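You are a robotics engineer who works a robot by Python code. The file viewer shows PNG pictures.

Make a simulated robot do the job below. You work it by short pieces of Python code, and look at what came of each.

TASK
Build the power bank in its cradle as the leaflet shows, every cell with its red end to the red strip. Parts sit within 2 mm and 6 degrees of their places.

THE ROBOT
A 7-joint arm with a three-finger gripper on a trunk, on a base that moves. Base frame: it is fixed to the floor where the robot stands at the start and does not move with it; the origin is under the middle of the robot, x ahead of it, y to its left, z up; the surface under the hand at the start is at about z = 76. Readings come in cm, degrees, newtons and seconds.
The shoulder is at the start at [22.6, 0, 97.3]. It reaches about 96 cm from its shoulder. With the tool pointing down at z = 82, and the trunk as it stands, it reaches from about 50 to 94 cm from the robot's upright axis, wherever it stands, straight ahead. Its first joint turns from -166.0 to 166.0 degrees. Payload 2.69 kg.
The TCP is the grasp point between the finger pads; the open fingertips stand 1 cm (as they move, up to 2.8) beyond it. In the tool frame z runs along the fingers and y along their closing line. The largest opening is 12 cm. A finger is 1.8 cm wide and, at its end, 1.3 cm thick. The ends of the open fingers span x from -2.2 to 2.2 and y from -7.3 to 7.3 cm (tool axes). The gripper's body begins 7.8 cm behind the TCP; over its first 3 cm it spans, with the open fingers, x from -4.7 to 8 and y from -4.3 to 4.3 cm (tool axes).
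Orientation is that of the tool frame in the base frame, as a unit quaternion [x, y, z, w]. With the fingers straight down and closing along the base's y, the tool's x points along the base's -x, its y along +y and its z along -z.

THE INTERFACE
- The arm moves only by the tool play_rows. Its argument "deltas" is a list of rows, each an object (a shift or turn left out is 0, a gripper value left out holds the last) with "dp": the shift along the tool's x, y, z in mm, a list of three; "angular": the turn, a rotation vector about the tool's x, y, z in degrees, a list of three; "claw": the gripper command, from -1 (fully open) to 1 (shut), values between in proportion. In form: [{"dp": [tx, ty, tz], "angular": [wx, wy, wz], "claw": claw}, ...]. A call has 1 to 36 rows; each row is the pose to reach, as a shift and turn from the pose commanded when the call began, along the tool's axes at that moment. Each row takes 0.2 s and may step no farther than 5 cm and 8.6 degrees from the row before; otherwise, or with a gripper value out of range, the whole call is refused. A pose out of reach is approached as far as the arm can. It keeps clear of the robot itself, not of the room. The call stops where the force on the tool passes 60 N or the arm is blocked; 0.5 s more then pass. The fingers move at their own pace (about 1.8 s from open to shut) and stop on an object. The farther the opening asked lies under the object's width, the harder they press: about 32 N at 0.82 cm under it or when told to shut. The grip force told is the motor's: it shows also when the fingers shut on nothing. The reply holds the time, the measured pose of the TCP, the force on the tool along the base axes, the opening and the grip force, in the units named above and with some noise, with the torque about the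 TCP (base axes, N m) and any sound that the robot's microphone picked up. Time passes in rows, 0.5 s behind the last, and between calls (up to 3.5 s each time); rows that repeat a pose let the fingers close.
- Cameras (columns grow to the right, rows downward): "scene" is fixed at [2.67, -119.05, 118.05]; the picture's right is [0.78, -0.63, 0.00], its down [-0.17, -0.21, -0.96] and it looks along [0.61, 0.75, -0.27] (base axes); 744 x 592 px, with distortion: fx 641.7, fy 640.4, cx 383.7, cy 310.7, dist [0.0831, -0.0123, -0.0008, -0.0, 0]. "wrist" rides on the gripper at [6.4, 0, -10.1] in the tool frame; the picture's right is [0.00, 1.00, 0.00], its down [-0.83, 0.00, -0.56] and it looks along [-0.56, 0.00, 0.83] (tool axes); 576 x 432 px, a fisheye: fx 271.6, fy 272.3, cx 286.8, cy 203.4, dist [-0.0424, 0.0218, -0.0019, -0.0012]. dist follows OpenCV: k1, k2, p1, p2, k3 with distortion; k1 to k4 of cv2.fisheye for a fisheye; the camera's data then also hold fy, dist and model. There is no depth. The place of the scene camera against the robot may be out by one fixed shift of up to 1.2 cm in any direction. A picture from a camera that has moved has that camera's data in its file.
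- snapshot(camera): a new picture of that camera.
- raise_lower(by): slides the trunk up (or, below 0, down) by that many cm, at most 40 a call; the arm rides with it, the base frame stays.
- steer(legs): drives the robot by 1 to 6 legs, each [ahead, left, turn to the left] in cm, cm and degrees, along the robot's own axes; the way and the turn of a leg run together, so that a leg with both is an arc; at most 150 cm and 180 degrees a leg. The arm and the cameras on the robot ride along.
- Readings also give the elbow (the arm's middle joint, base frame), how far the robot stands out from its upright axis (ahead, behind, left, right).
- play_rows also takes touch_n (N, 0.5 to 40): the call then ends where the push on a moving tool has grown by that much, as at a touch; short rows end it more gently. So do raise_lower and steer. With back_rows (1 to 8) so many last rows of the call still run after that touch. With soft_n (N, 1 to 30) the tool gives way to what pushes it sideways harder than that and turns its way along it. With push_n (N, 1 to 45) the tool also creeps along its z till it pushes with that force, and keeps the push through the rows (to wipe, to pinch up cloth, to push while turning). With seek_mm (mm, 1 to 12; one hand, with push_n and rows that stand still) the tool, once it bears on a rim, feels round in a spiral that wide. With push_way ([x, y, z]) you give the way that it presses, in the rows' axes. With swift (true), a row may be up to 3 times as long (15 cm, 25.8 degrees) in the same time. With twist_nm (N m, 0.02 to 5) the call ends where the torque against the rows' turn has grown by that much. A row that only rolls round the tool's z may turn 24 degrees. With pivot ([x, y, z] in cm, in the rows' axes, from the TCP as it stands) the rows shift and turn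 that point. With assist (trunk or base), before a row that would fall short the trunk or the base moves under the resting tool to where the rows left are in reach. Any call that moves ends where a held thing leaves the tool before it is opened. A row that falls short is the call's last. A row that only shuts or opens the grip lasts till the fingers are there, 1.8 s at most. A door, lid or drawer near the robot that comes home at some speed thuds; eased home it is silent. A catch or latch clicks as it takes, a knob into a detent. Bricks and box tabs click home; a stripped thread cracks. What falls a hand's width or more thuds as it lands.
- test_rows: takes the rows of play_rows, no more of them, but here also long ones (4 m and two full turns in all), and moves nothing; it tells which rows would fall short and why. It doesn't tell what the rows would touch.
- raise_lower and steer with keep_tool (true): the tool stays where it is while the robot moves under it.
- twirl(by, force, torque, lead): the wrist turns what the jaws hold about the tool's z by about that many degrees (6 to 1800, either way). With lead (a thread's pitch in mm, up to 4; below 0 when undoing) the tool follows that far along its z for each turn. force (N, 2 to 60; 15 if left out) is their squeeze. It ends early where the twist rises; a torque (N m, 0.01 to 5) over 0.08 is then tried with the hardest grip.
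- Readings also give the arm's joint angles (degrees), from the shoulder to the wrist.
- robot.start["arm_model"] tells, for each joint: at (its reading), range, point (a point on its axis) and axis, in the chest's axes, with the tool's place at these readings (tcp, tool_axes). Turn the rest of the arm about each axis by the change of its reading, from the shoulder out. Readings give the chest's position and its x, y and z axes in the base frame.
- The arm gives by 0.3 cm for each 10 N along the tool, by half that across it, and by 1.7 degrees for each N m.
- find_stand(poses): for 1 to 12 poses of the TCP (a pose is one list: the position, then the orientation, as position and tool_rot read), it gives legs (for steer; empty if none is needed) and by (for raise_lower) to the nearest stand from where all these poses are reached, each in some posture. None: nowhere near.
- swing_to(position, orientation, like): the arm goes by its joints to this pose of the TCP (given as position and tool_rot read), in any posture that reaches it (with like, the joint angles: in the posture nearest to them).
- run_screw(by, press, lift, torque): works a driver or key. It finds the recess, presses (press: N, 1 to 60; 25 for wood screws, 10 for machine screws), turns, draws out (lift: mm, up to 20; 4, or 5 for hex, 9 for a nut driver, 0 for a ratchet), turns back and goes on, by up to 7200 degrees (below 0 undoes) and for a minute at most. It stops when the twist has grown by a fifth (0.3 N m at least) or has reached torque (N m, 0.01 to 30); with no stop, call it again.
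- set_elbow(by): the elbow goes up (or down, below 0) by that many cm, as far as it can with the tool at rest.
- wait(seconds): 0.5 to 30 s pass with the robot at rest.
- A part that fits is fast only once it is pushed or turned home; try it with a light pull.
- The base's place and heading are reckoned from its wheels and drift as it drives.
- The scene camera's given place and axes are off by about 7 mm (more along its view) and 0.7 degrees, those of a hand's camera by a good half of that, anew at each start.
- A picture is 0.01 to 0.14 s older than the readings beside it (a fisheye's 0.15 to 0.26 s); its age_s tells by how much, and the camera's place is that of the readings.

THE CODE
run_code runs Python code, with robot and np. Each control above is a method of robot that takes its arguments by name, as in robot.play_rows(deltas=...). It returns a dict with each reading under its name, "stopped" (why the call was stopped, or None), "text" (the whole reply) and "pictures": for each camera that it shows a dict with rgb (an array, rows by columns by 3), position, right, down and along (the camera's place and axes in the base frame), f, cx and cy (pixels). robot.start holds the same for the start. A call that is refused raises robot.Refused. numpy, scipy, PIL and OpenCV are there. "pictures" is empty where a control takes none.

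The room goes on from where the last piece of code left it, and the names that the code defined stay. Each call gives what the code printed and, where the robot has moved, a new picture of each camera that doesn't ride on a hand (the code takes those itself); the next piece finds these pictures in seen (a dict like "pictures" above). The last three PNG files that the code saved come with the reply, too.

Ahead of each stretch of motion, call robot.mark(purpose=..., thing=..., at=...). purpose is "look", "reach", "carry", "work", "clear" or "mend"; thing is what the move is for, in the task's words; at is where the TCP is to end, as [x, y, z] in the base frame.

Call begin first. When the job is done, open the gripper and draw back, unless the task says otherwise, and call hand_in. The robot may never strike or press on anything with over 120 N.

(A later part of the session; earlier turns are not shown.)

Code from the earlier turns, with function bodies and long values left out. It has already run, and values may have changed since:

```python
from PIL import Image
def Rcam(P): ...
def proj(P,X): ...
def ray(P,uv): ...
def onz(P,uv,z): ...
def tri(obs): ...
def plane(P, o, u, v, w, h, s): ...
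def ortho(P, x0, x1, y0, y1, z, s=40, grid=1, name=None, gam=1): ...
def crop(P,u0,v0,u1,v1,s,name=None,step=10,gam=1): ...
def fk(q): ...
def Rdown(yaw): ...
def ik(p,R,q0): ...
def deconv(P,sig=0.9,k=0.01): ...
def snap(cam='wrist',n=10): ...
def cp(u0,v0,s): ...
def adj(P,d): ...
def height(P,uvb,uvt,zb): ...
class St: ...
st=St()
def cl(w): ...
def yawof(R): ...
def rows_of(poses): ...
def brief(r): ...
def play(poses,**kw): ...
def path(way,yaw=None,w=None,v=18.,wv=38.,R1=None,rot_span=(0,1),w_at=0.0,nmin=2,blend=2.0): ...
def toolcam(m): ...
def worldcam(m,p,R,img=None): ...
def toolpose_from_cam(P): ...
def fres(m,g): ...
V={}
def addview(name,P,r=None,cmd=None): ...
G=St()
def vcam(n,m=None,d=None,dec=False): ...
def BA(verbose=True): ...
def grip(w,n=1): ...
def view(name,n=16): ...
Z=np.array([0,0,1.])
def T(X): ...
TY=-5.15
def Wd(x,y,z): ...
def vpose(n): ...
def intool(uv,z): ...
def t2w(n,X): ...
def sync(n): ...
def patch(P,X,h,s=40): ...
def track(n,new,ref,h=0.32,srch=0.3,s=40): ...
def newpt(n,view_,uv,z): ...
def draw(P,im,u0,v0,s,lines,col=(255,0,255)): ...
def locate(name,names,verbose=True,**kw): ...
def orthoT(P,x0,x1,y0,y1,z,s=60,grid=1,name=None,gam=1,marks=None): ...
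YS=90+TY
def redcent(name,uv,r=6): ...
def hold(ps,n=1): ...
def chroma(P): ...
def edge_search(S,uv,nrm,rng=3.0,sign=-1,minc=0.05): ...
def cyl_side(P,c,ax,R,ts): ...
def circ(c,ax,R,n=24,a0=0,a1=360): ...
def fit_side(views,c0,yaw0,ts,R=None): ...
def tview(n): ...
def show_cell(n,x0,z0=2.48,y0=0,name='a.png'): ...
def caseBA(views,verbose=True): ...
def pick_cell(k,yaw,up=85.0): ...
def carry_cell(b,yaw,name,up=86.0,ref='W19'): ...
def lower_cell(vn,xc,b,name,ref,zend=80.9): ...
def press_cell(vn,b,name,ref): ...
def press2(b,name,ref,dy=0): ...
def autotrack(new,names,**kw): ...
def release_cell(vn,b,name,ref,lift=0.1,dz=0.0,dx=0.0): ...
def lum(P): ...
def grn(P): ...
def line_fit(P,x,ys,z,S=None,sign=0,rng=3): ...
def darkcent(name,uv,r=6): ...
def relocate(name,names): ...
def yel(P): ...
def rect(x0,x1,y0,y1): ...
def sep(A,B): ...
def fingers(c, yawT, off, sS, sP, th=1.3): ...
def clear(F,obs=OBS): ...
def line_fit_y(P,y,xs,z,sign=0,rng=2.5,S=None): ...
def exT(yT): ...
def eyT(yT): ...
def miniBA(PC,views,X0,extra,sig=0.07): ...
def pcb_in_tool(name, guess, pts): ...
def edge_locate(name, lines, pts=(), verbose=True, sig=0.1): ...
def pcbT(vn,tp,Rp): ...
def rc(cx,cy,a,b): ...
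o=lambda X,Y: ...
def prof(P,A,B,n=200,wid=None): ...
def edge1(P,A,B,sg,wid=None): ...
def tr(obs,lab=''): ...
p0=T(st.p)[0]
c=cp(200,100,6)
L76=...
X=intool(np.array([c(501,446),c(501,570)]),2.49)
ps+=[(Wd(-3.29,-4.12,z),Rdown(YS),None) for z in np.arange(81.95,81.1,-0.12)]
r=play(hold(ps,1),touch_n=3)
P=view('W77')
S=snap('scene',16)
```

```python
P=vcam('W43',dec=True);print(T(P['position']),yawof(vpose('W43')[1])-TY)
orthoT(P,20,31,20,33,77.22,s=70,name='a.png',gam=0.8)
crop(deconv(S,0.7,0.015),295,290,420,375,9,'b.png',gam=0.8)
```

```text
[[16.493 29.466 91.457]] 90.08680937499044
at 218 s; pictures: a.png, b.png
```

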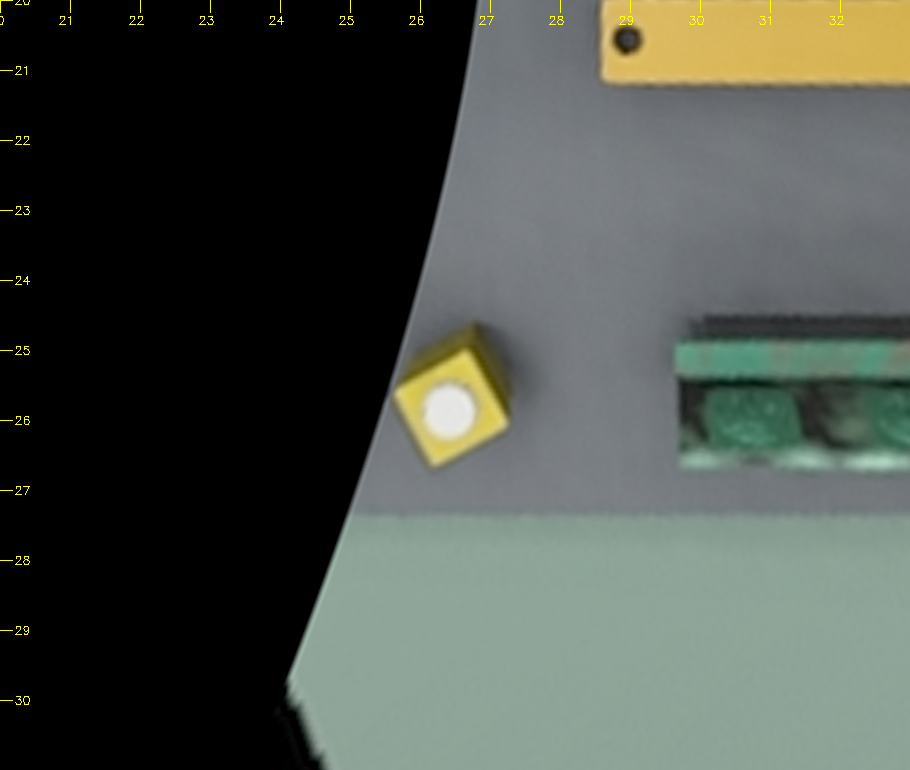

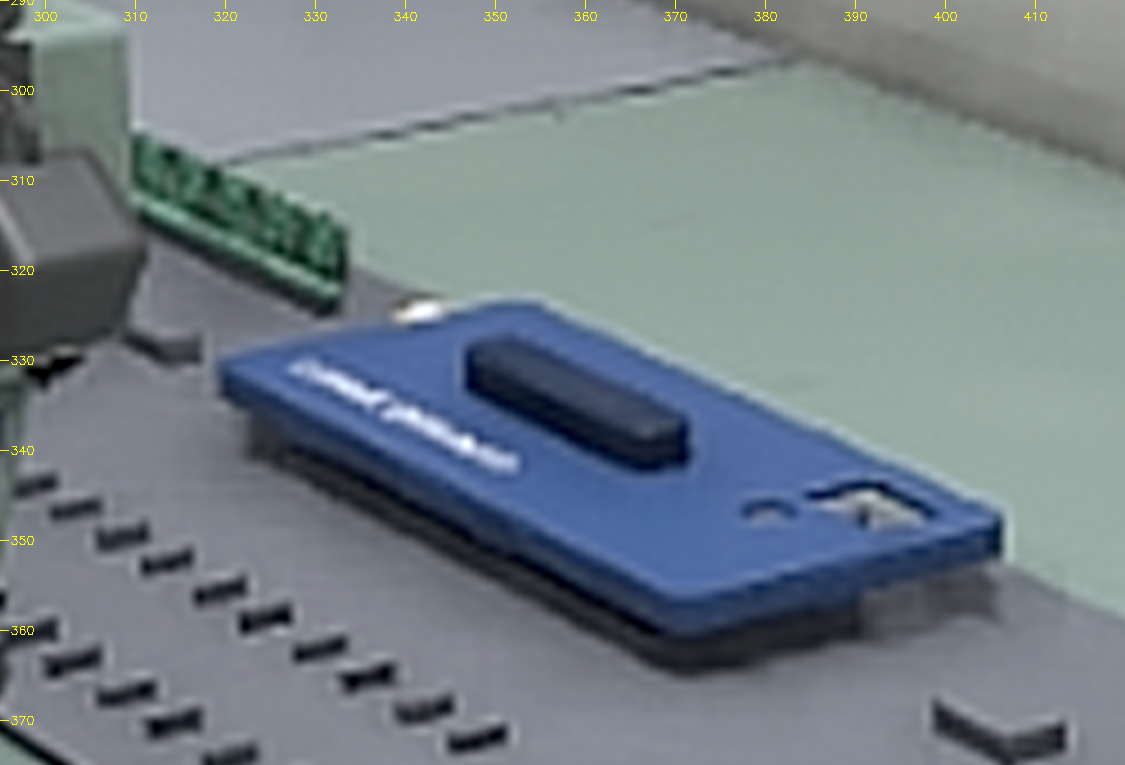

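```python
def showv(n,pts,m=25,s=6):
    P=vcam(n,dec=True); uv=proj(P,pts); u0,v0=np.floor(uv.min(0)-m); u1,v1=np.ceil(uv.max(0)+m); return crop(P,u0,v0,u1,v1,s),(u0,v0,s)
for n in V:
    P=vcam(n); uv=proj(P,np.array([Wd(20,3,78),Wd(28,3,78),Wd(28,22,78),Wd(20,22,78)]))
    ok=(uv[:,0]>20)&(uv[:,0]<556)&(uv[:,1]>10)&(uv[:,1]<350)
    if ok.sum()>=3: print(n,T(P['position'])[0].round(1),round(yawof(vpose(n)[1])-TY),uv.round().astype(int).tolist())
```

```text
W0 [ -3.4  34.2 112.8] 5 [[103, 189], [113, 224], [201, 234], [197, 196]]
W1 [ -7.7  13.6 112.9] 5 [[209, 218], [213, 253], [315, 260], [322, 227]]
W4 [ 0.9 -1.1 94.4] 90 [[58, 133], [15, 144], [79, 279], [124, 288]]
W5 [ 1.  -0.9 91.6] 90 [[37, 143], [-4, 154], [70, 292], [116, 303]]
W6 [ 1.  -1.  91.6] 90 [[36, 148], [-5, 159], [71, 296], [117, 307]]
W7 [ 1.1 -0.9 91.6] 90 [[36, 145], [-5, 155], [69, 295], [116, 305]]
W8 [ 1.9 -0.9 91.1] 90 [[38, 147], [-5, 158], [73, 299], [120, 310]]
W17 [ 4.8  4.7 92.3] 0 [[263, 264], [268, 318], [441, 305], [472, 253]]
W18 [ 4.7  4.5 89.4] 0 [[264, 294], [269, 344], [450, 325], [486, 276]]
W31 [-8.6  0.2 92.5] 0 [[311, 339], [306, 363], [429, 349], [452, 322]]
W45 [-1.1 -1.1 92.2] 90 [[29, 147], [-8, 157], [63, 289], [106, 299]]
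W46 [-1.1 -1.  91.4] 90 [[23, 149], [-13, 159], [61, 292], [103, 303]]
W47 [-1.  -0.9 91.4] 90 [[23, 149], [-13, 159], [60, 293], [103, 304]]
W52 [-1.  -0.9 91.6] 90 [[24, 148], [-12, 158], [61, 292], [104, 302]]
W53 [12.7 -7.8 91. ] 100 [[150, 212], [65, 195], [121, 326], [181, 342]]
W54 [12.7 -7.8 90.1] 100 [[144, 220], [58, 201], [119, 332], [179, 349]]
W55 [12.7 -7.8 90.1] 100 [[144, 220], [58, 201], [119, 332], [179, 349]]
W56 [ -0.8 -10.1  92.9] 100 [[43, 198], [2, 188], [57, 298], [96, 313]]
W57 [ -0.8 -10.1  90.7] 100 [[29, 211], [-10, 199], [50, 309], [91, 325]]
W58 [ -0.8 -10.1  90.4] 100 [[28, 213], [-12, 200], [50, 310], [90, 327]]
W62 [-10.1  -5.1  92.5] 0 [[354, 342], [343, 366], [453, 346], [476, 320]]
W66 [28.9 -9.8 91.5] 135 [[249, 272], [160, 210], [98, 302], [154, 336]]
W67 [ 28.1 -10.2  89.9] 134 [[238, 286], [141, 223], [91, 313], [148, 346]]
W68 [ 28.1 -10.2  90. ] 134 [[239, 285], [142, 222], [91, 312], [148, 345]]
W69 [ -0.1 -10.7  92.9] 90 [[77, 237], [35, 233], [102, 329], [144, 339]]
W70 [ -0.1 -10.5  91.6] 90 [[69, 240], [27, 234], [97, 331], [139, 342]]
W71 [ -0.1 -10.5  91.6] 90 [[69, 240], [27, 234], [97, 331], [139, 342]]
W72 [  1.8 -10.6  92. ] 90 [[85, 241], [38, 236], [109, 334], [153, 344]]
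W76 [ -3.5 -10.4  92. ] 90 [[53, 236], [17, 231], [85, 326], [124, 336]]
W77 [ -3.4 -10.6  91. ] 90 [[48, 241], [12, 235], [82, 329], [120, 341]]
at 218 s; pictures: none, as the robot has not moved
```

```python
Sd=vcam('S',dec=True)
Sn=dict(Sd); Sn['rgb']=deconv(S,0.7,0.015)['rgb']
ims=[orthoT(P,16,31,0,29,78.3,s=36) for P in [vcam('W1',dec=True),vcam('W53',dec=True),Sn]]
Image.fromarray(np.vstack(ims[:2])).save('a.png');Image.fromarray(np.vstack([ims[2],orthoT(vcam('W17',dec=True),16,31,0,29,78.3,s=36)])).save('b.png')
```

```text
at 218 s; pictures: a.png, b.png
```

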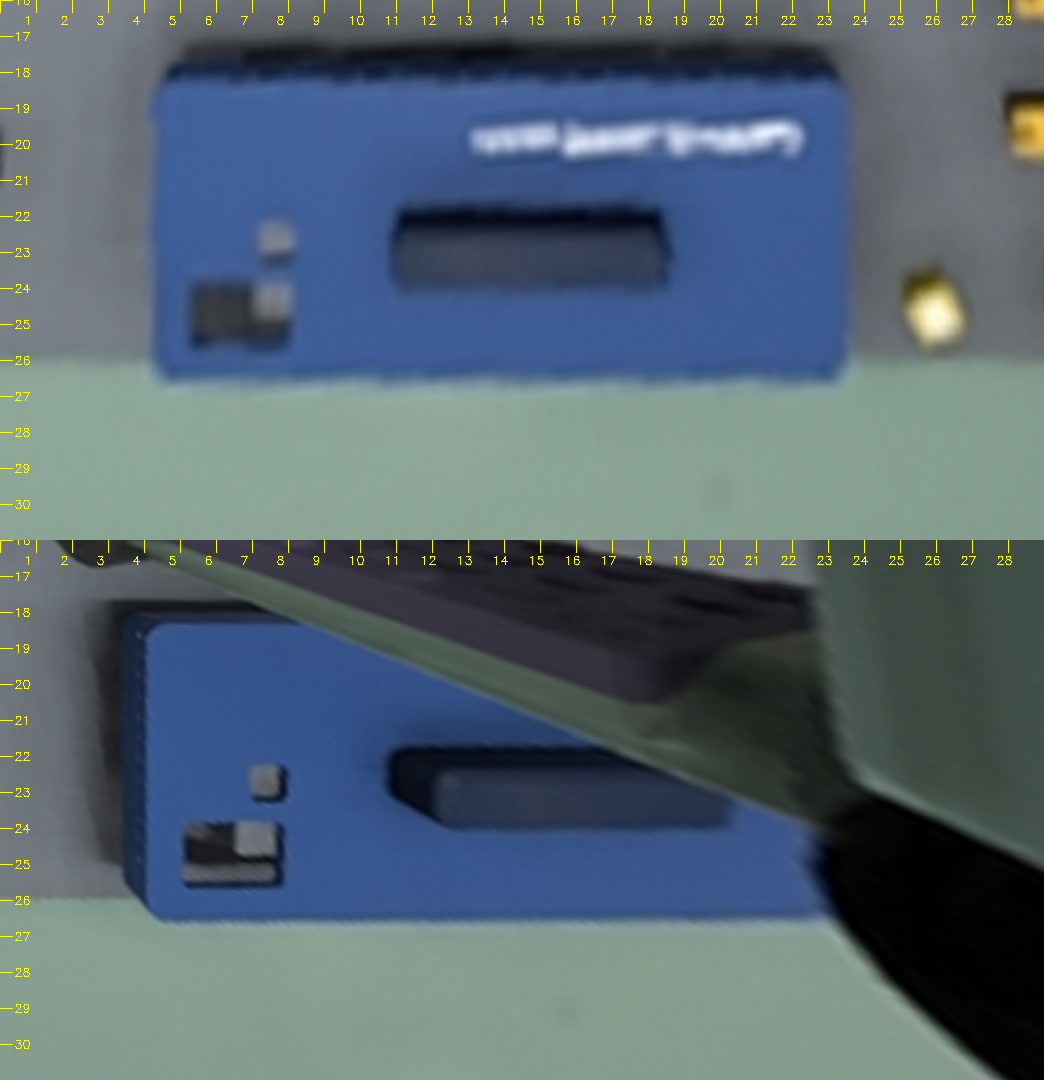

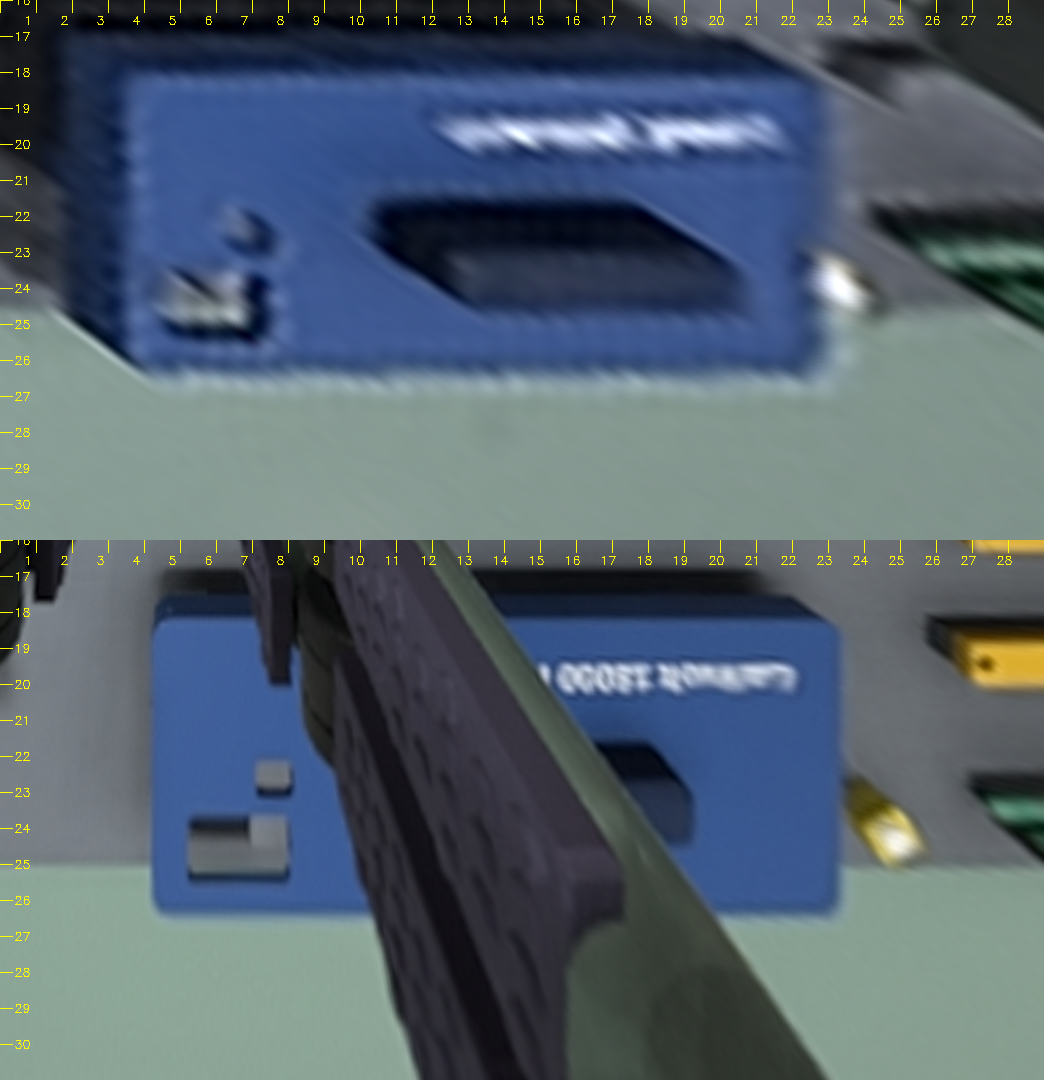

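```python
robot.mark(purpose='clear',thing='fuse',at=list(map(float,st.p+Z*2)))
p0=T(st.p)[0]
r=play([(st.p,st.R,cl(1.0))])
yT=120.7; ex=-np.array([np.cos(np.radians(yT)),np.sin(np.radians(yT))])
g=np.array([25.83,26.41])-0.72*ex
robot.mark(purpose='reach',thing='LED',at=list(map(float,Wd(g[0],g[1],79.75))))
ps=path([Wd(p0[0],p0[1],85.0),Wd(g[0],g[1],85.0),Wd(g[0],g[1],81.8)],yaw=TY+yT,w=1.95,w_at=0.15,blend=2.0,rot_span=(0.1,0.9),v=20)
print(robot.test_rows(deltas=rows_of(ps))['text'][:300])
r=play(hold(ps,2))
print(T(np.array(r['position'])),r['stopped'])
P=view('W78')
Image.fromarray(P['rgb']).resize((1152,864),Image.BICUBIC).save('b.png')
crop(P,240,100,340,210,9,'a.png')
S=snap('scene',16); crop(deconv(S,0.7,0.015),255,370,320,420,16,'c.png',gam=0.8)
```

```text
t 218.1 pos [47.85, -40.28, 81.44] yaw 85.2 z [ 0.004  0.004 -1.   ] F [0.0, -0.3, -0.8] T [-0.01, -0.06, 0.02] w 1.01 0.2 q [-32.9, 105.8, 84.5, 127.8, 74.4, 84.8, -0.3] STOP None
    mean force: [-0.29, 0.18, 0.27] | joints allow a turn about the tool's z of: [170.0, -170.0]
every row is in reach
t 221.7 pos [78.94, -11.81, 81.66] yaw 115.6 z [-0.002  0.004 -1.   ] F [0.2, 0.5, 0.4] T [-0.01, -0.03, 0.01] w 1.87 0.0 q [-42.3, 99.9, 91.5, 68.7, 80.3, 92.3, 37.7] STOP None
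    mean force: [0.12, 0.19, -0.2] | joints allow a turn about the tool's z of: [130.0, -210.0]
[[25.236 27.03  81.66 ]] None
at 222 s; pictures: scene, b.png, a.png, c.png
```

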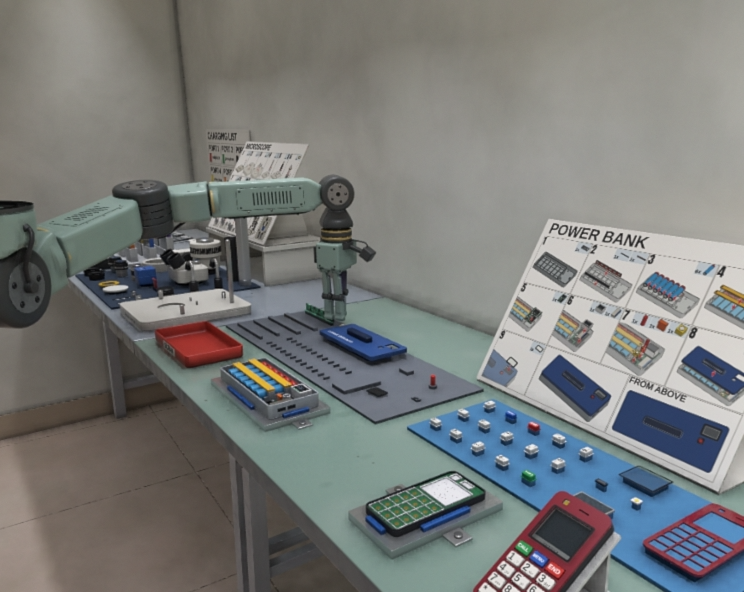

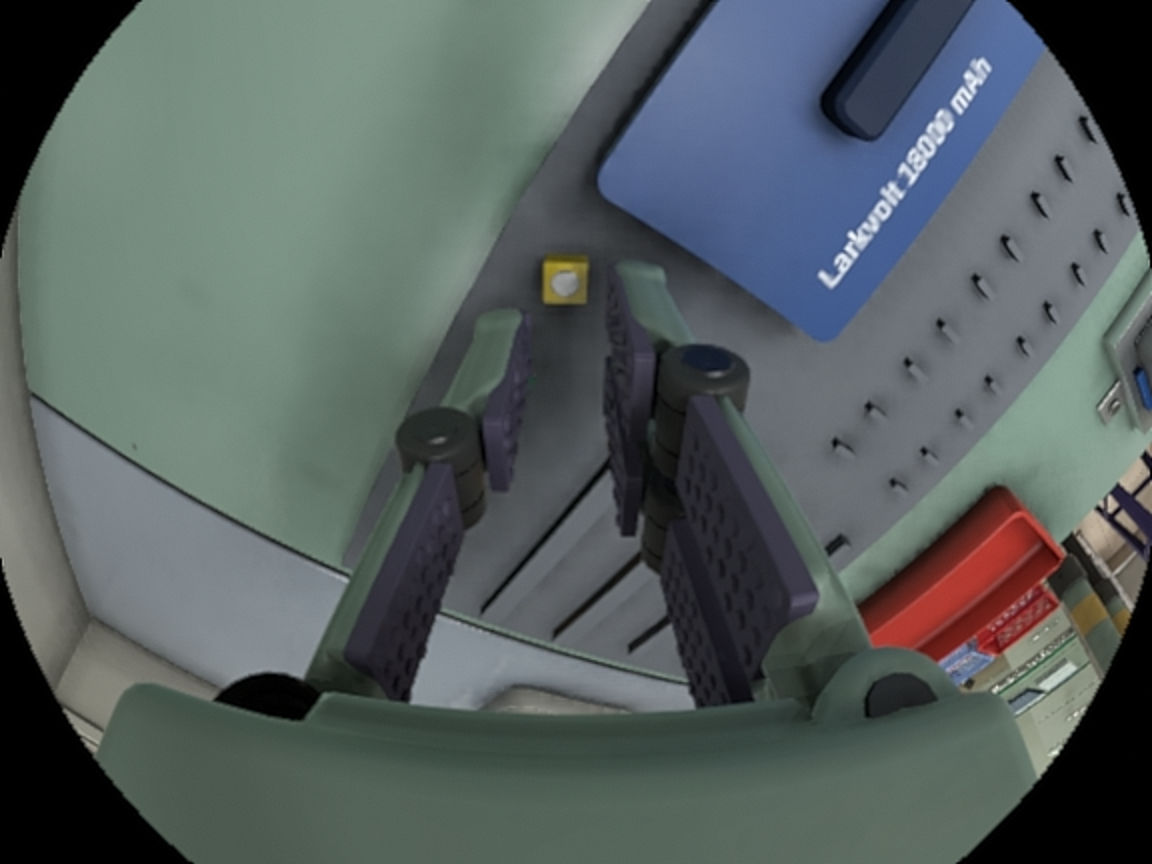

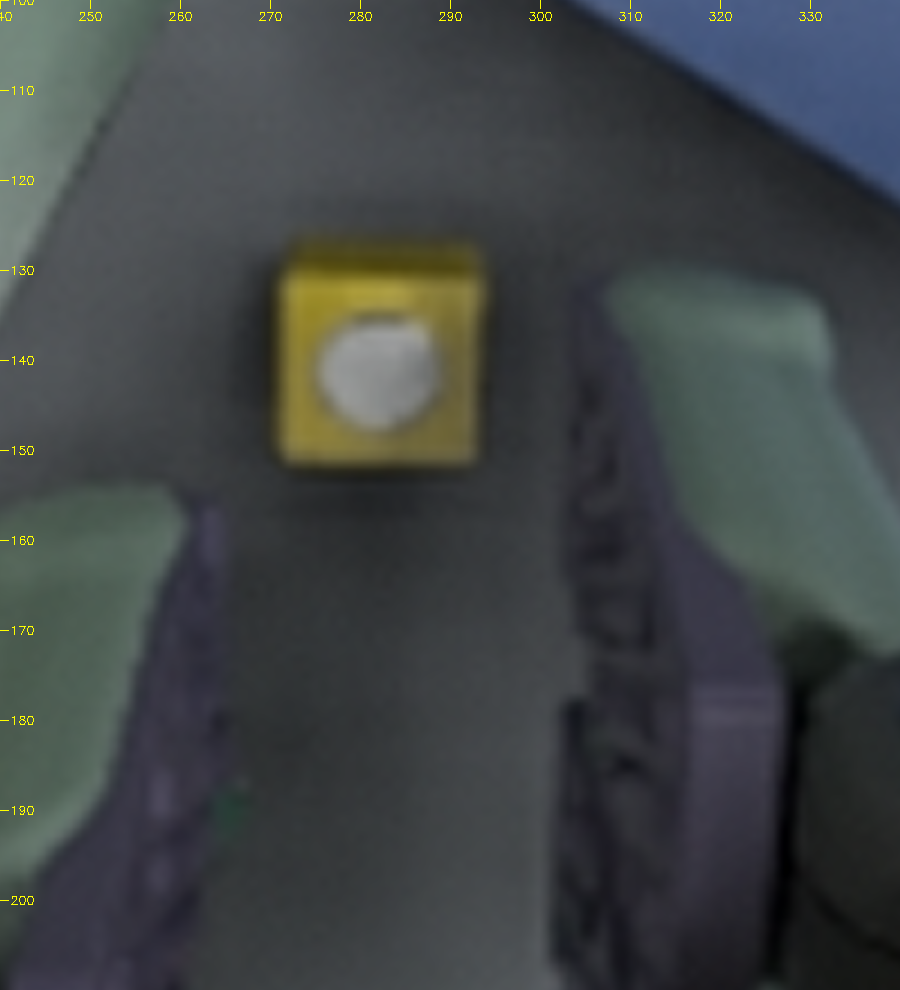

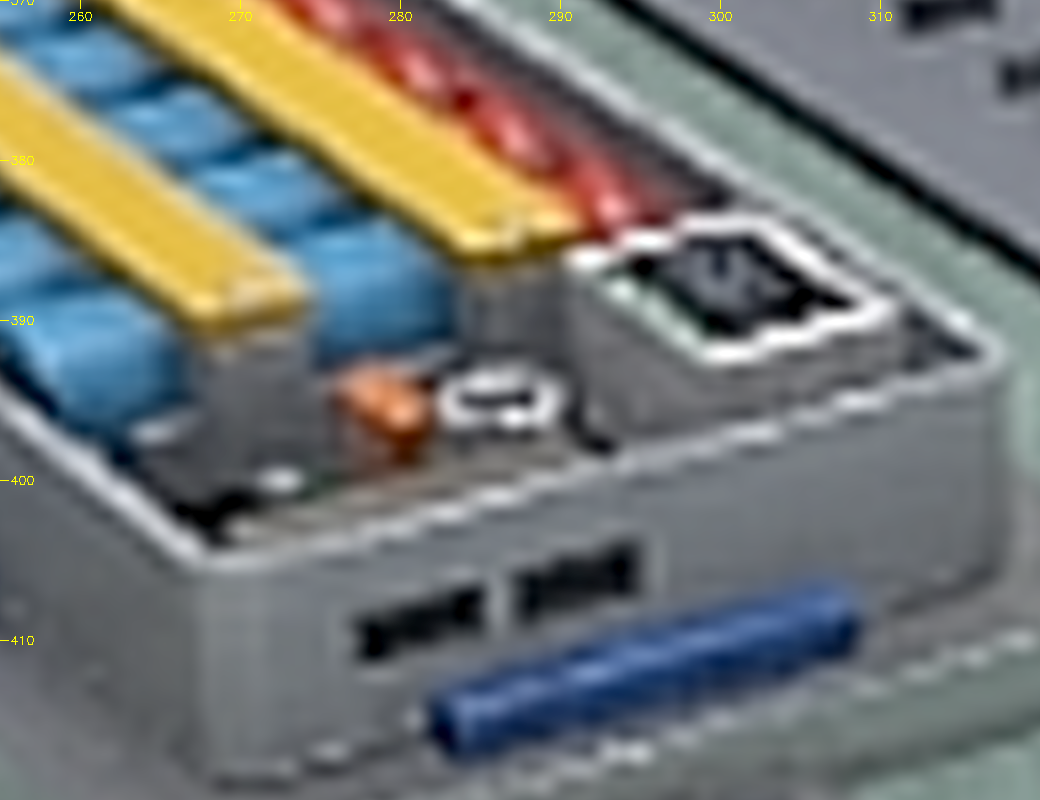

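```python
c=cp(240,100,9)
uvL=np.array([c(279,276),c(485,279),c(478,466),c(281,466)]); botL=np.array([c(385,240)])
p,R=vpose('W78');print(T(p),yawof(R)-TY)
for zm in [76.1,76.2,76.3]: print('bottom edge x',zm,intool(botL,p[2]-zm)[0,0].round(3))
for z in [76.8,76.9,77.0,77.1,77.2,77.3]:
    X=intool(uvL,p[2]-z);print(z,'near',X[:2,0].mean().round(3),X.mean(0).round(3),T(t2w('W78',X)).mean(0).round(3),round((X[0,0]+X[1,0]-X[2,0]-X[3,0])/2,3),round((X[1,1]+X[2,1]-X[0,1]-X[3,1])/2,3),'ang',np.degrees(np.arctan2((X[0,1]+X[1,1]-X[2,1]-X[3,1]),(X[0,0]+X[1,0]-X[2,0]-X[3,0]))).round(2))
o=lambda X,Y:Wd(20+Y/70,20+X/70,77.22)
uv43=proj(vcam('W43'),np.array([o(451,407.5)]))[0]
tr([('W78',uvL.mean(0)),('W43',uv43)],'LED top')
tr([('W78',uvL.mean(0)),('W43',uv43),('S',(341.5,324.7))],'LED top')
print('lid end',T(onz(vcam('W78'),np.array([[303.5,100],[340,123],[400,165]]),78.25)).round(2))
print('green',T(onz(vcam('W78'),np.array([c(250,810)]),76.9)).round(2))
```

```text
[[25.175 27.108 81.74 ]] 120.85197506133044
bottom edge x 76.1 1.449
bottom edge x 76.2 1.482
bottom edge x 76.3 1.514
76.8 near 1.43 [ 0.782 -0.121  4.94 ] [25.673 26.508 76.798] 1.295 1.278 ang 1.07
76.9 near 1.464 [ 0.821 -0.119  4.84 ] [25.692 26.474 76.899] 1.286 1.269 ang 1.07
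77.0 near 1.498 [ 0.859 -0.117  4.74 ] [25.71  26.439 76.998] 1.277 1.261 ang 1.07
77.1 near 1.532 [ 0.898 -0.116  4.64 ] [25.729 26.405 77.098] 1.268 1.252 ang 1.07
77.2 near 1.566 [ 0.936 -0.114  4.54 ] [25.747 26.371 77.198] 1.259 1.243 ang 1.07
77.3 near 1.6 [ 0.975 -0.112  4.44 ] [25.765 26.337 77.298] 1.25 1.234 ang 1.07
LED top [25.78 26.4  77.23] [[-0.9, 0.4], [0.5, -0.8]]
LED top [25.75 26.42 77.19] [[-0.5, 0.7], [1.3, -0.6], [0.3, -0.1]]
lid end [[26.18 23.58 78.25]
 [23.98 23.6  78.25]
 [19.59 23.61 78.25]]
green [[24.83 29.72 76.9 ]]
at 222 s; pictures: none, as the robot has not moved
```

```python
sync('W78')
yT=120.3; ex=-np.array([np.cos(np.radians(yT)),np.sin(np.radians(yT))])
g=np.array([25.75,26.38])-0.70*ex
ps=path([Wd(g[0],g[1],81.3),Wd(g[0],g[1],79.68)],yaw=TY+yT,v=4,blend=0.3)
r=play(hold(ps,2),touch_n=3)
print(T(np.array(r['position'])),r['stopped'])
P=view('W79')
crop(P,240,110,340,200,9,'a.png')
```

```text
t 223.1 pos [79.26, -11.92, 79.86] yaw 115.1 z [-0.001  0.003 -1.   ] F [1.0, 0.5, 1.0] T [-0.01, -0.01, 0.0] w 1.87 0.0 q [-42.0, 98.4, 92.6, 68.6, 81.4, 90.8, 38.2] STOP None
    mean force: [-0.27, 0.25, -0.1] | joints allow a turn about the tool's z of: [130.0, -210.0]
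[[25.564 26.949 79.86 ]] None
at 223 s; pictures: scene, a.png
```

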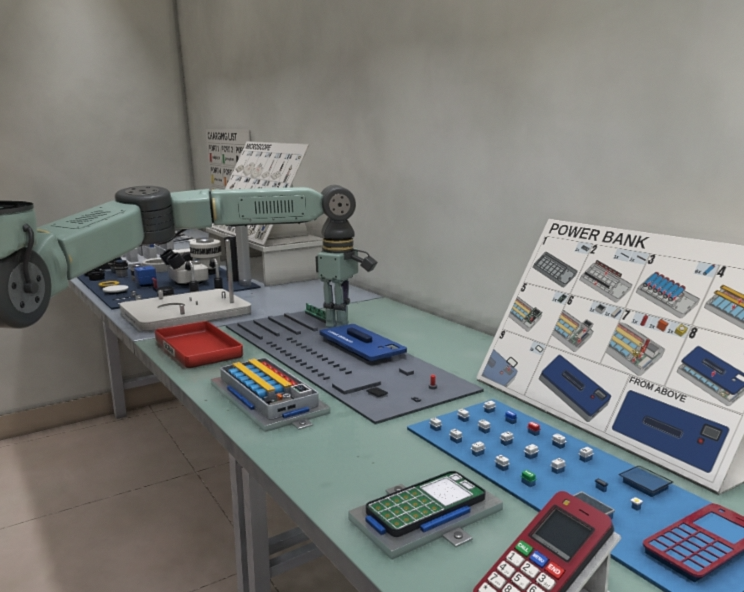

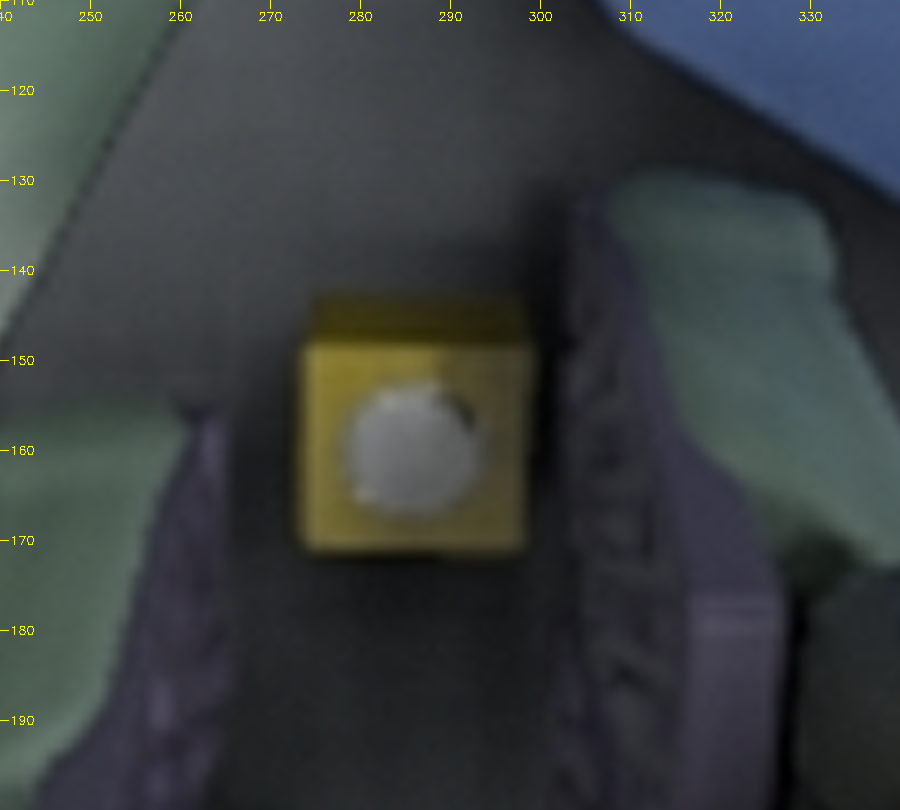

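```python
c=cp(240,110,9)
uvL2=np.array([c(303,345),c(534,345),c(524,552),c(303,551)]); botL2=np.array([c(420,296)])
p,R=vpose('W79');print(T(p),yawof(R)-TY)
for z in [2.3,2.4,2.5,2.6,2.7,2.8]:
    X=intool(uvL2,z);print(z,'near',X[:2,0].mean().round(3),X.mean(0).round(3),T(t2w('W79',X)).mean(0).round(3),round((X[0,0]+X[1,0]-X[2,0]-X[3,0])/2,3),round((X[1,1]+X[2,1]-X[0,1]-X[3,1])/2,3),'ang',np.degrees(np.arctan2((X[0,1]+X[1,1]-X[2,1]-X[3,1]),(X[0,0]+X[1,0]-X[2,0]-X[3,0]))).round(2))
for z in [3.1,3.2,3.3,3.4,3.5]: print(z,intool(botL2,z)[0,0].round(3))
tr([('W78',uvL.mean(0)),('W79',uvL2.mean(0)),('W43',uv43),('S',(341.5,324.7))],'LED top')
print('lid end',T(onz(vcam('W79'),np.array([c(640,45),c(890,200)]),78.25)).round(2))
```

```text
[[25.457 26.974 79.847]] 120.40425041465504
2.3 near 1.448 [0.835 0.109 2.3  ] [25.784 26.202 77.546] 1.227 1.212 ang 1.27
2.4 near 1.407 [0.788 0.108 2.4  ] [25.761 26.242 77.446] 1.237 1.222 ang 1.27
2.5 near 1.365 [0.742 0.108 2.5  ] [25.737 26.283 77.346] 1.248 1.232 ang 1.27
2.6 near 1.324 [0.695 0.108 2.6  ] [25.714 26.324 77.246] 1.258 1.243 ang 1.27
2.7 near 1.282 [0.648 0.108 2.7  ] [25.69  26.364 77.146] 1.268 1.253 ang 1.27
2.8 near 1.241 [0.602 0.107 2.8  ] [25.667 26.404 77.046] 1.278 1.263 ang 1.27
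3.1 1.411
3.2 1.372
3.3 1.333
3.4 1.294
3.5 1.254
LED top [25.74 26.4  77.19] [[-0.0, 0.5], [-1.1, 0.7], [1.4, -1.1], [0.3, -0.1]]
lid end [[26.12 23.54 78.25]
 [24.66 23.55 78.25]]
at 223 s; pictures: none, as the robot has not moved
```

```python
q=st.p+st.R@np.array([0,0.1,0.24])
r=play([(q,st.R,None),(q,st.R,None),(q,st.R,cl(0.65)),(q,st.R,None)])
print(T(np.array(r['position'])))
P=view('W80')
crop(P,240,110,340,200,9,'a.png',gam=0.8)
```

```text
t 224.5 pos [79.06, -12.07, 79.45] yaw 115.1 z [-0.001  0.003 -1.   ] F [-0.7, 0.4, -0.7] T [0.01, -0.01, 0.02] w 1.24 17.0 q [-42.1, 98.2, 92.7, 68.9, 81.5, 90.6, 37.9] STOP None
    mean force: [0.1, -0.15, -0.07] | joints allow a turn about the tool's z of: [130.0, -210.0]
[[25.379 26.782 79.45 ]]
at 225 s; pictures: scene, a.png
```

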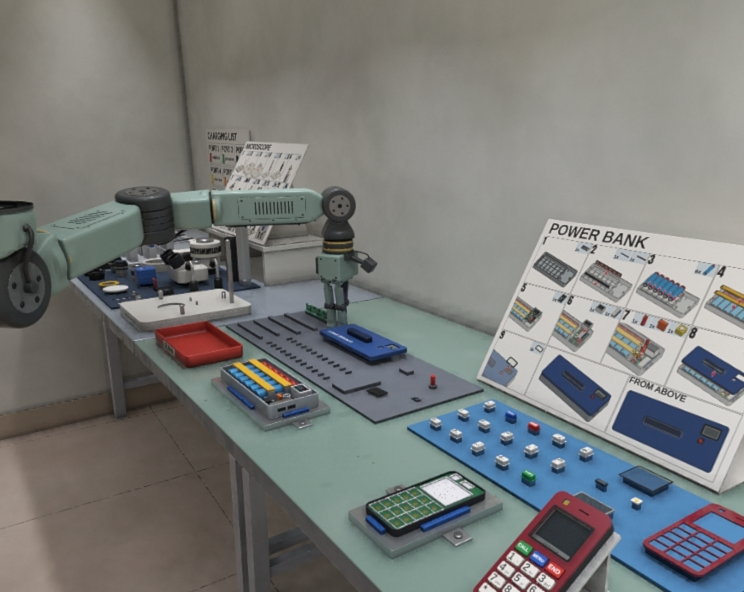

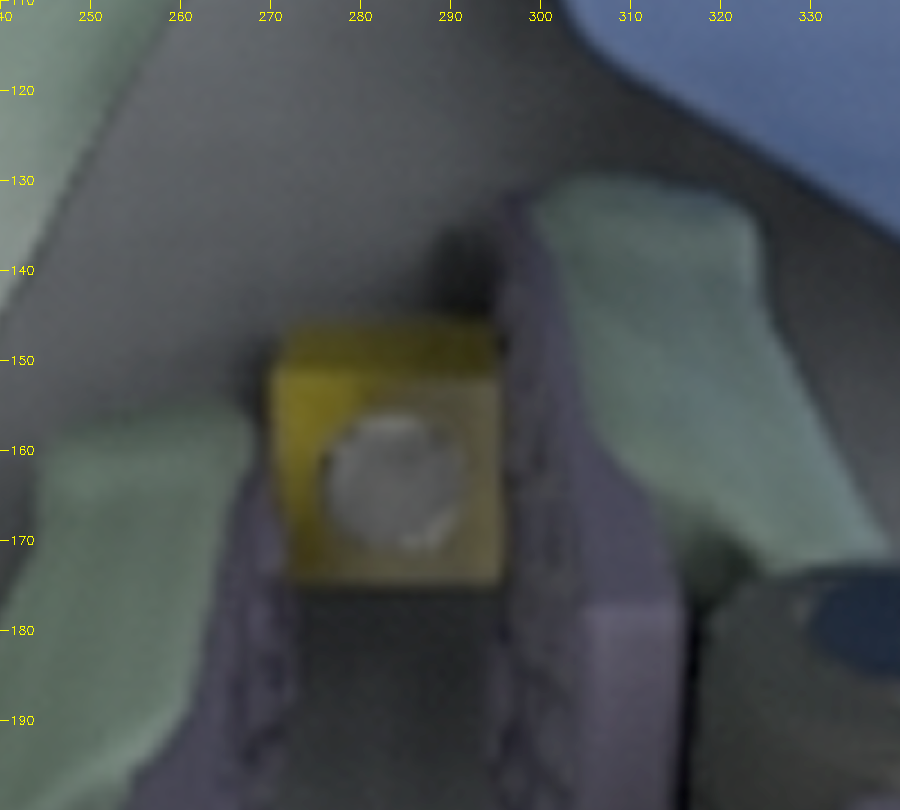

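```python
sync('W80')
robot.mark(purpose='carry',thing='LED',at=list(map(float,Wd(-5.75,-3.09,81.93))))
p0=T(st.p)[0]
ps=path([Wd(p0[0],p0[1],85.0),Wd(-5.75,-3.09,85.0),Wd(-5.75,-3.09,82.7)],yaw=TY+180,blend=2.0,rot_span=(0.1,0.9),v=19)
print(robot.test_rows(deltas=rows_of(ps))['text'][:300])
r=play(hold(ps,2))
print(T(np.array(r['position'])),r['stopped'])
P=view('W81')
Image.fromarray(P['rgb']).resize((1152,864),Image.BICUBIC).save('b.png')
crop(P,210,60,370,230,6,'a.png',gam=0.8)
S=snap('scene',16); crop(deconv(S,0.7,0.015),245,370,310,420,16,'c.png',gam=0.8)
```

```text
every row is in reach
t 228.4 pos [45.38, -39.02, 82.8] yaw 175.0 z [ 0. -0. -1.] F [0.6, -0.3, -0.3] T [0.0, 0.03, 0.01] w 1.24 17.4 q [-35.5, 106.2, 80.6, 131.9, 71.7, 86.1, -92.3] STOP None
    mean force: [0.1, -0.1, 0.16] | joints allow a turn about the tool's z of: [270.0, -80.0]
[[-5.746 -3.083 82.8  ]] None
at 228 s; pictures: scene, b.png, a.png, c.png
```

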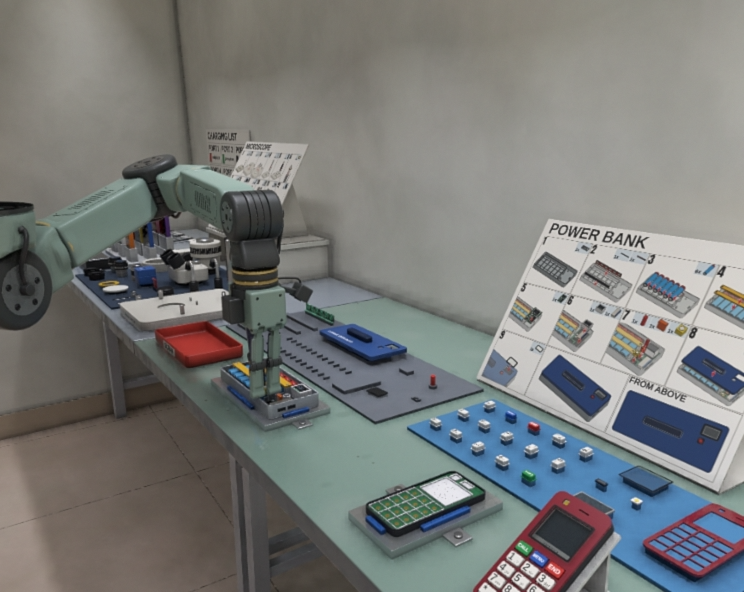

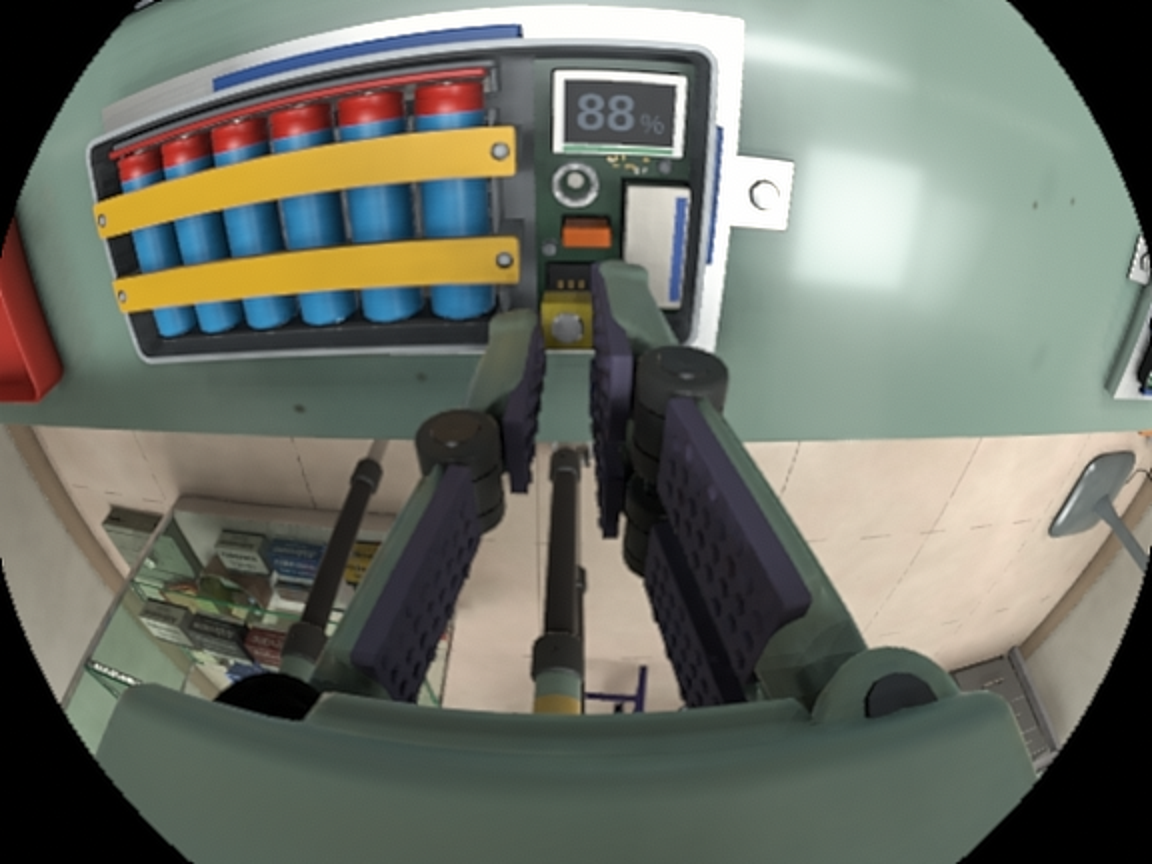

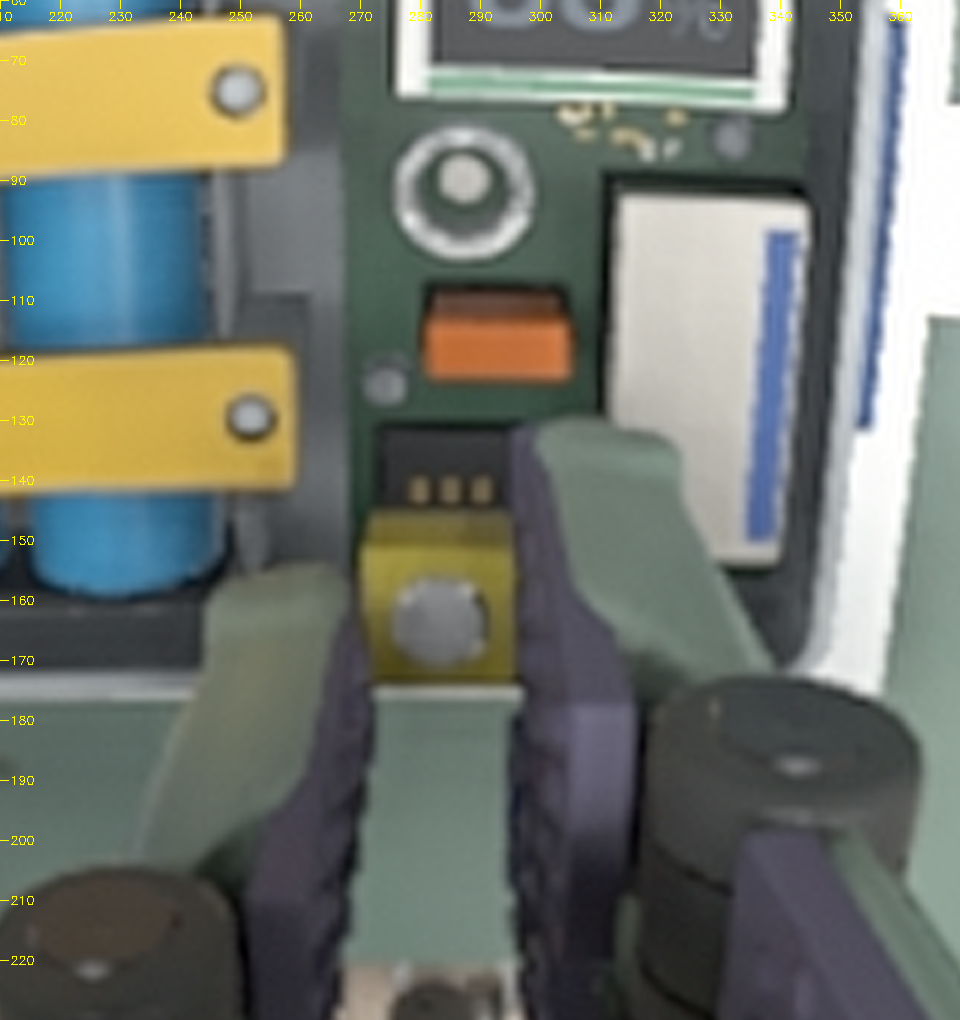

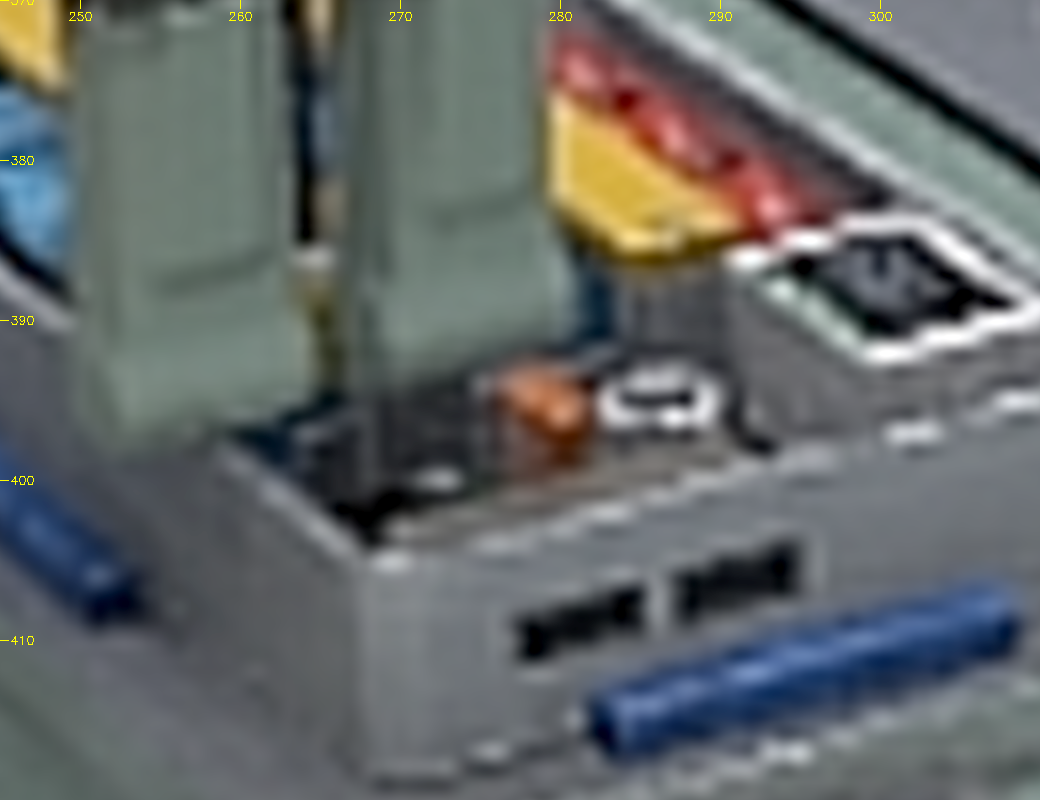

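```python
c=cp(210,60,6)
pts=[(G.X['pinA'],np.array(c(238,91))),(G.X['pinB'],np.array(c(251,416))),(G.X['pinD'],np.array([50.8,110.0])),(G.X['pinC'],np.array([61.2,148.3]))]
L81=[((-6.24,0,79),(-6.24,11,79),(1,0),lum,-1,10),((-3.05,-1.5,79.31),(-3.05,11,79.31),(1,0),yel,-1,12),((-4.26,-1.5,79.31),(-4.26,11,79.31),(1,0),yel,1,12),
     ((-0.26,-1.5,79.31),(-0.26,11,79.31),(1,0),yel,-1,12),((-1.465,-1.5,79.31),(-1.465,11,79.31),(1,0),yel,1,12),
     ((-4.1,-1.81,79.31),(-3.2,-1.81,79.31),(0,1),yel,1,4),((-1.3,-1.81,79.31),(-0.4,-1.81,79.31),(0,1),yel,1,4),((-5.5,-6.385,79),(1.0,-6.385,79),(0,1),lum,-1,10)]
edge_locate('W81',L81,pts[:2],sig=0.12)
P=vcam('W81',dec=True)
print('pins',[(proj(P,X)[0]-uv).round(1) for X,uv in pts])
print('dots',T(onz(P,np.array([c(419,490),c(451,490),c(482,490)]),77.6)))
print('lsock near edge',T(onz(P,np.array([c(450,424),c(377,470)]),77.62)))
print('tube top',T(onz(P,np.array([c(465,193)]),78.4)),'inner dot',T(onz(P,np.array([c(464,178)]),77.7)))
print('fuse',T(onz(P,np.array([c(498,348)]),78.95)))
print('usb',T(onz(P,np.array([c(617,195),c(809,203),c(778,563)]),78.52)))
uvL3=np.array([c(362,546),c(515,543),c(516,682),c(371,684)])
p,R=vpose('W81')
X=tr([('W81',c(439,622)),('S',cp(245,370,16)(313,256))],'dome'); print((X-p)@R)
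for z in [2.2,2.3,2.4,2.5]:
    X=intool(uvL3,z);print(z,X.mean(0).round(3),T(t2w('W81',X)).mean(0).round(3),round((X[0,0]+X[1,0]-X[2,0]-X[3,0])/2,3),round((X[1,1]+X[2,1]-X[0,1]-X[3,1])/2,3),'ang',np.degrees(np.arctan2((X[0,1]+X[1,1]-X[2,1]-X[3,1]),(X[0,0]+X[1,0]-X[2,0]-X[3,0]))).round(2))
```

```text
W81 [(10, -0.13), (12, -0.4), (12, 0.08), (12, 0.05), (12, 0.25), (4, -0.14), (4, -0.15), (10, 0.22)] T [-5.716 -3.082 82.631] yaw 175.03 z [ 0.0013  0.0049 -1.    ] d [ 0.04 -0.03 -0.14]
pins [array([ 0. , -0.4]), array([-0.2, -0. ]), array([ 1.1, -0.6]), array([ 0.8, -1.1])]
dots [[-4.982 -2.79  77.6  ]
 [-4.981 -3.097 77.6  ]
 [-4.979 -3.393 77.6  ]]
lsock near edge [[-4.3   -3.087 77.62 ]
 [-4.767 -2.392 77.62 ]]
tube top [[-1.911 -3.219 78.4  ]] inner dot [[-1.901 -3.208 77.7  ]]
fuse [[-3.159 -3.503 78.95 ]]
usb [[-1.881 -4.497 78.52 ]
 [-1.867 -6.147 78.52 ]
 [-5.286 -6.135 78.52 ]]
dome [-5.09 -2.99 80.47] [[-0.8, 1.4], [0.5, 0.2]]
[ 0.62822246 -0.07732615  2.16334157]
2.2 [ 0.749 -0.022  2.2  ] [-4.966 -3.046 80.432] 1.234 1.194 ang -1.58
2.3 [ 0.701 -0.023  2.3  ] [-5.014 -3.045 80.332] 1.245 1.204 ang -1.58
2.4 [ 0.653 -0.025  2.4  ] [-5.061 -3.043 80.232] 1.255 1.215 ang -1.58
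2.5 [ 0.605 -0.026  2.5  ] [-5.109 -3.041 80.132] 1.266 1.225 ang -1.58
at 228 s; pictures: none, as the robot has not moved
```

```python
sync('W81')
ps=path([Wd(-5.69,-3.135,82.4),Wd(-5.69,-3.135,81.88)],yaw=TY+180,v=2.5,blend=0.1)
r=play(hold(ps,2),touch_n=2.5)
print(T(np.array(r['position'])),r['stopped'])
P=view('W82')
crop(P,210,60,370,230,6,'a.png',gam=0.8)
```

```text
t 229.4 pos [45.46, -39.1, 81.99] yaw 174.7 z [ 0.002 -0.01  -1.   ] F [0.5, -0.1, 0.0] T [0.02, -0.01, 0.01] w 1.24 17.3 q [-35.8, 105.5, 81.5, 132.4, 73.0, 85.1, -92.3] STOP None
    mean force: [0.17, 0.04, -0.53] | joints allow a turn about the tool's z of: [270.0, -80.0]
[[-5.659 -3.155 81.99 ]] None
at 229 s; pictures: scene, a.png
```

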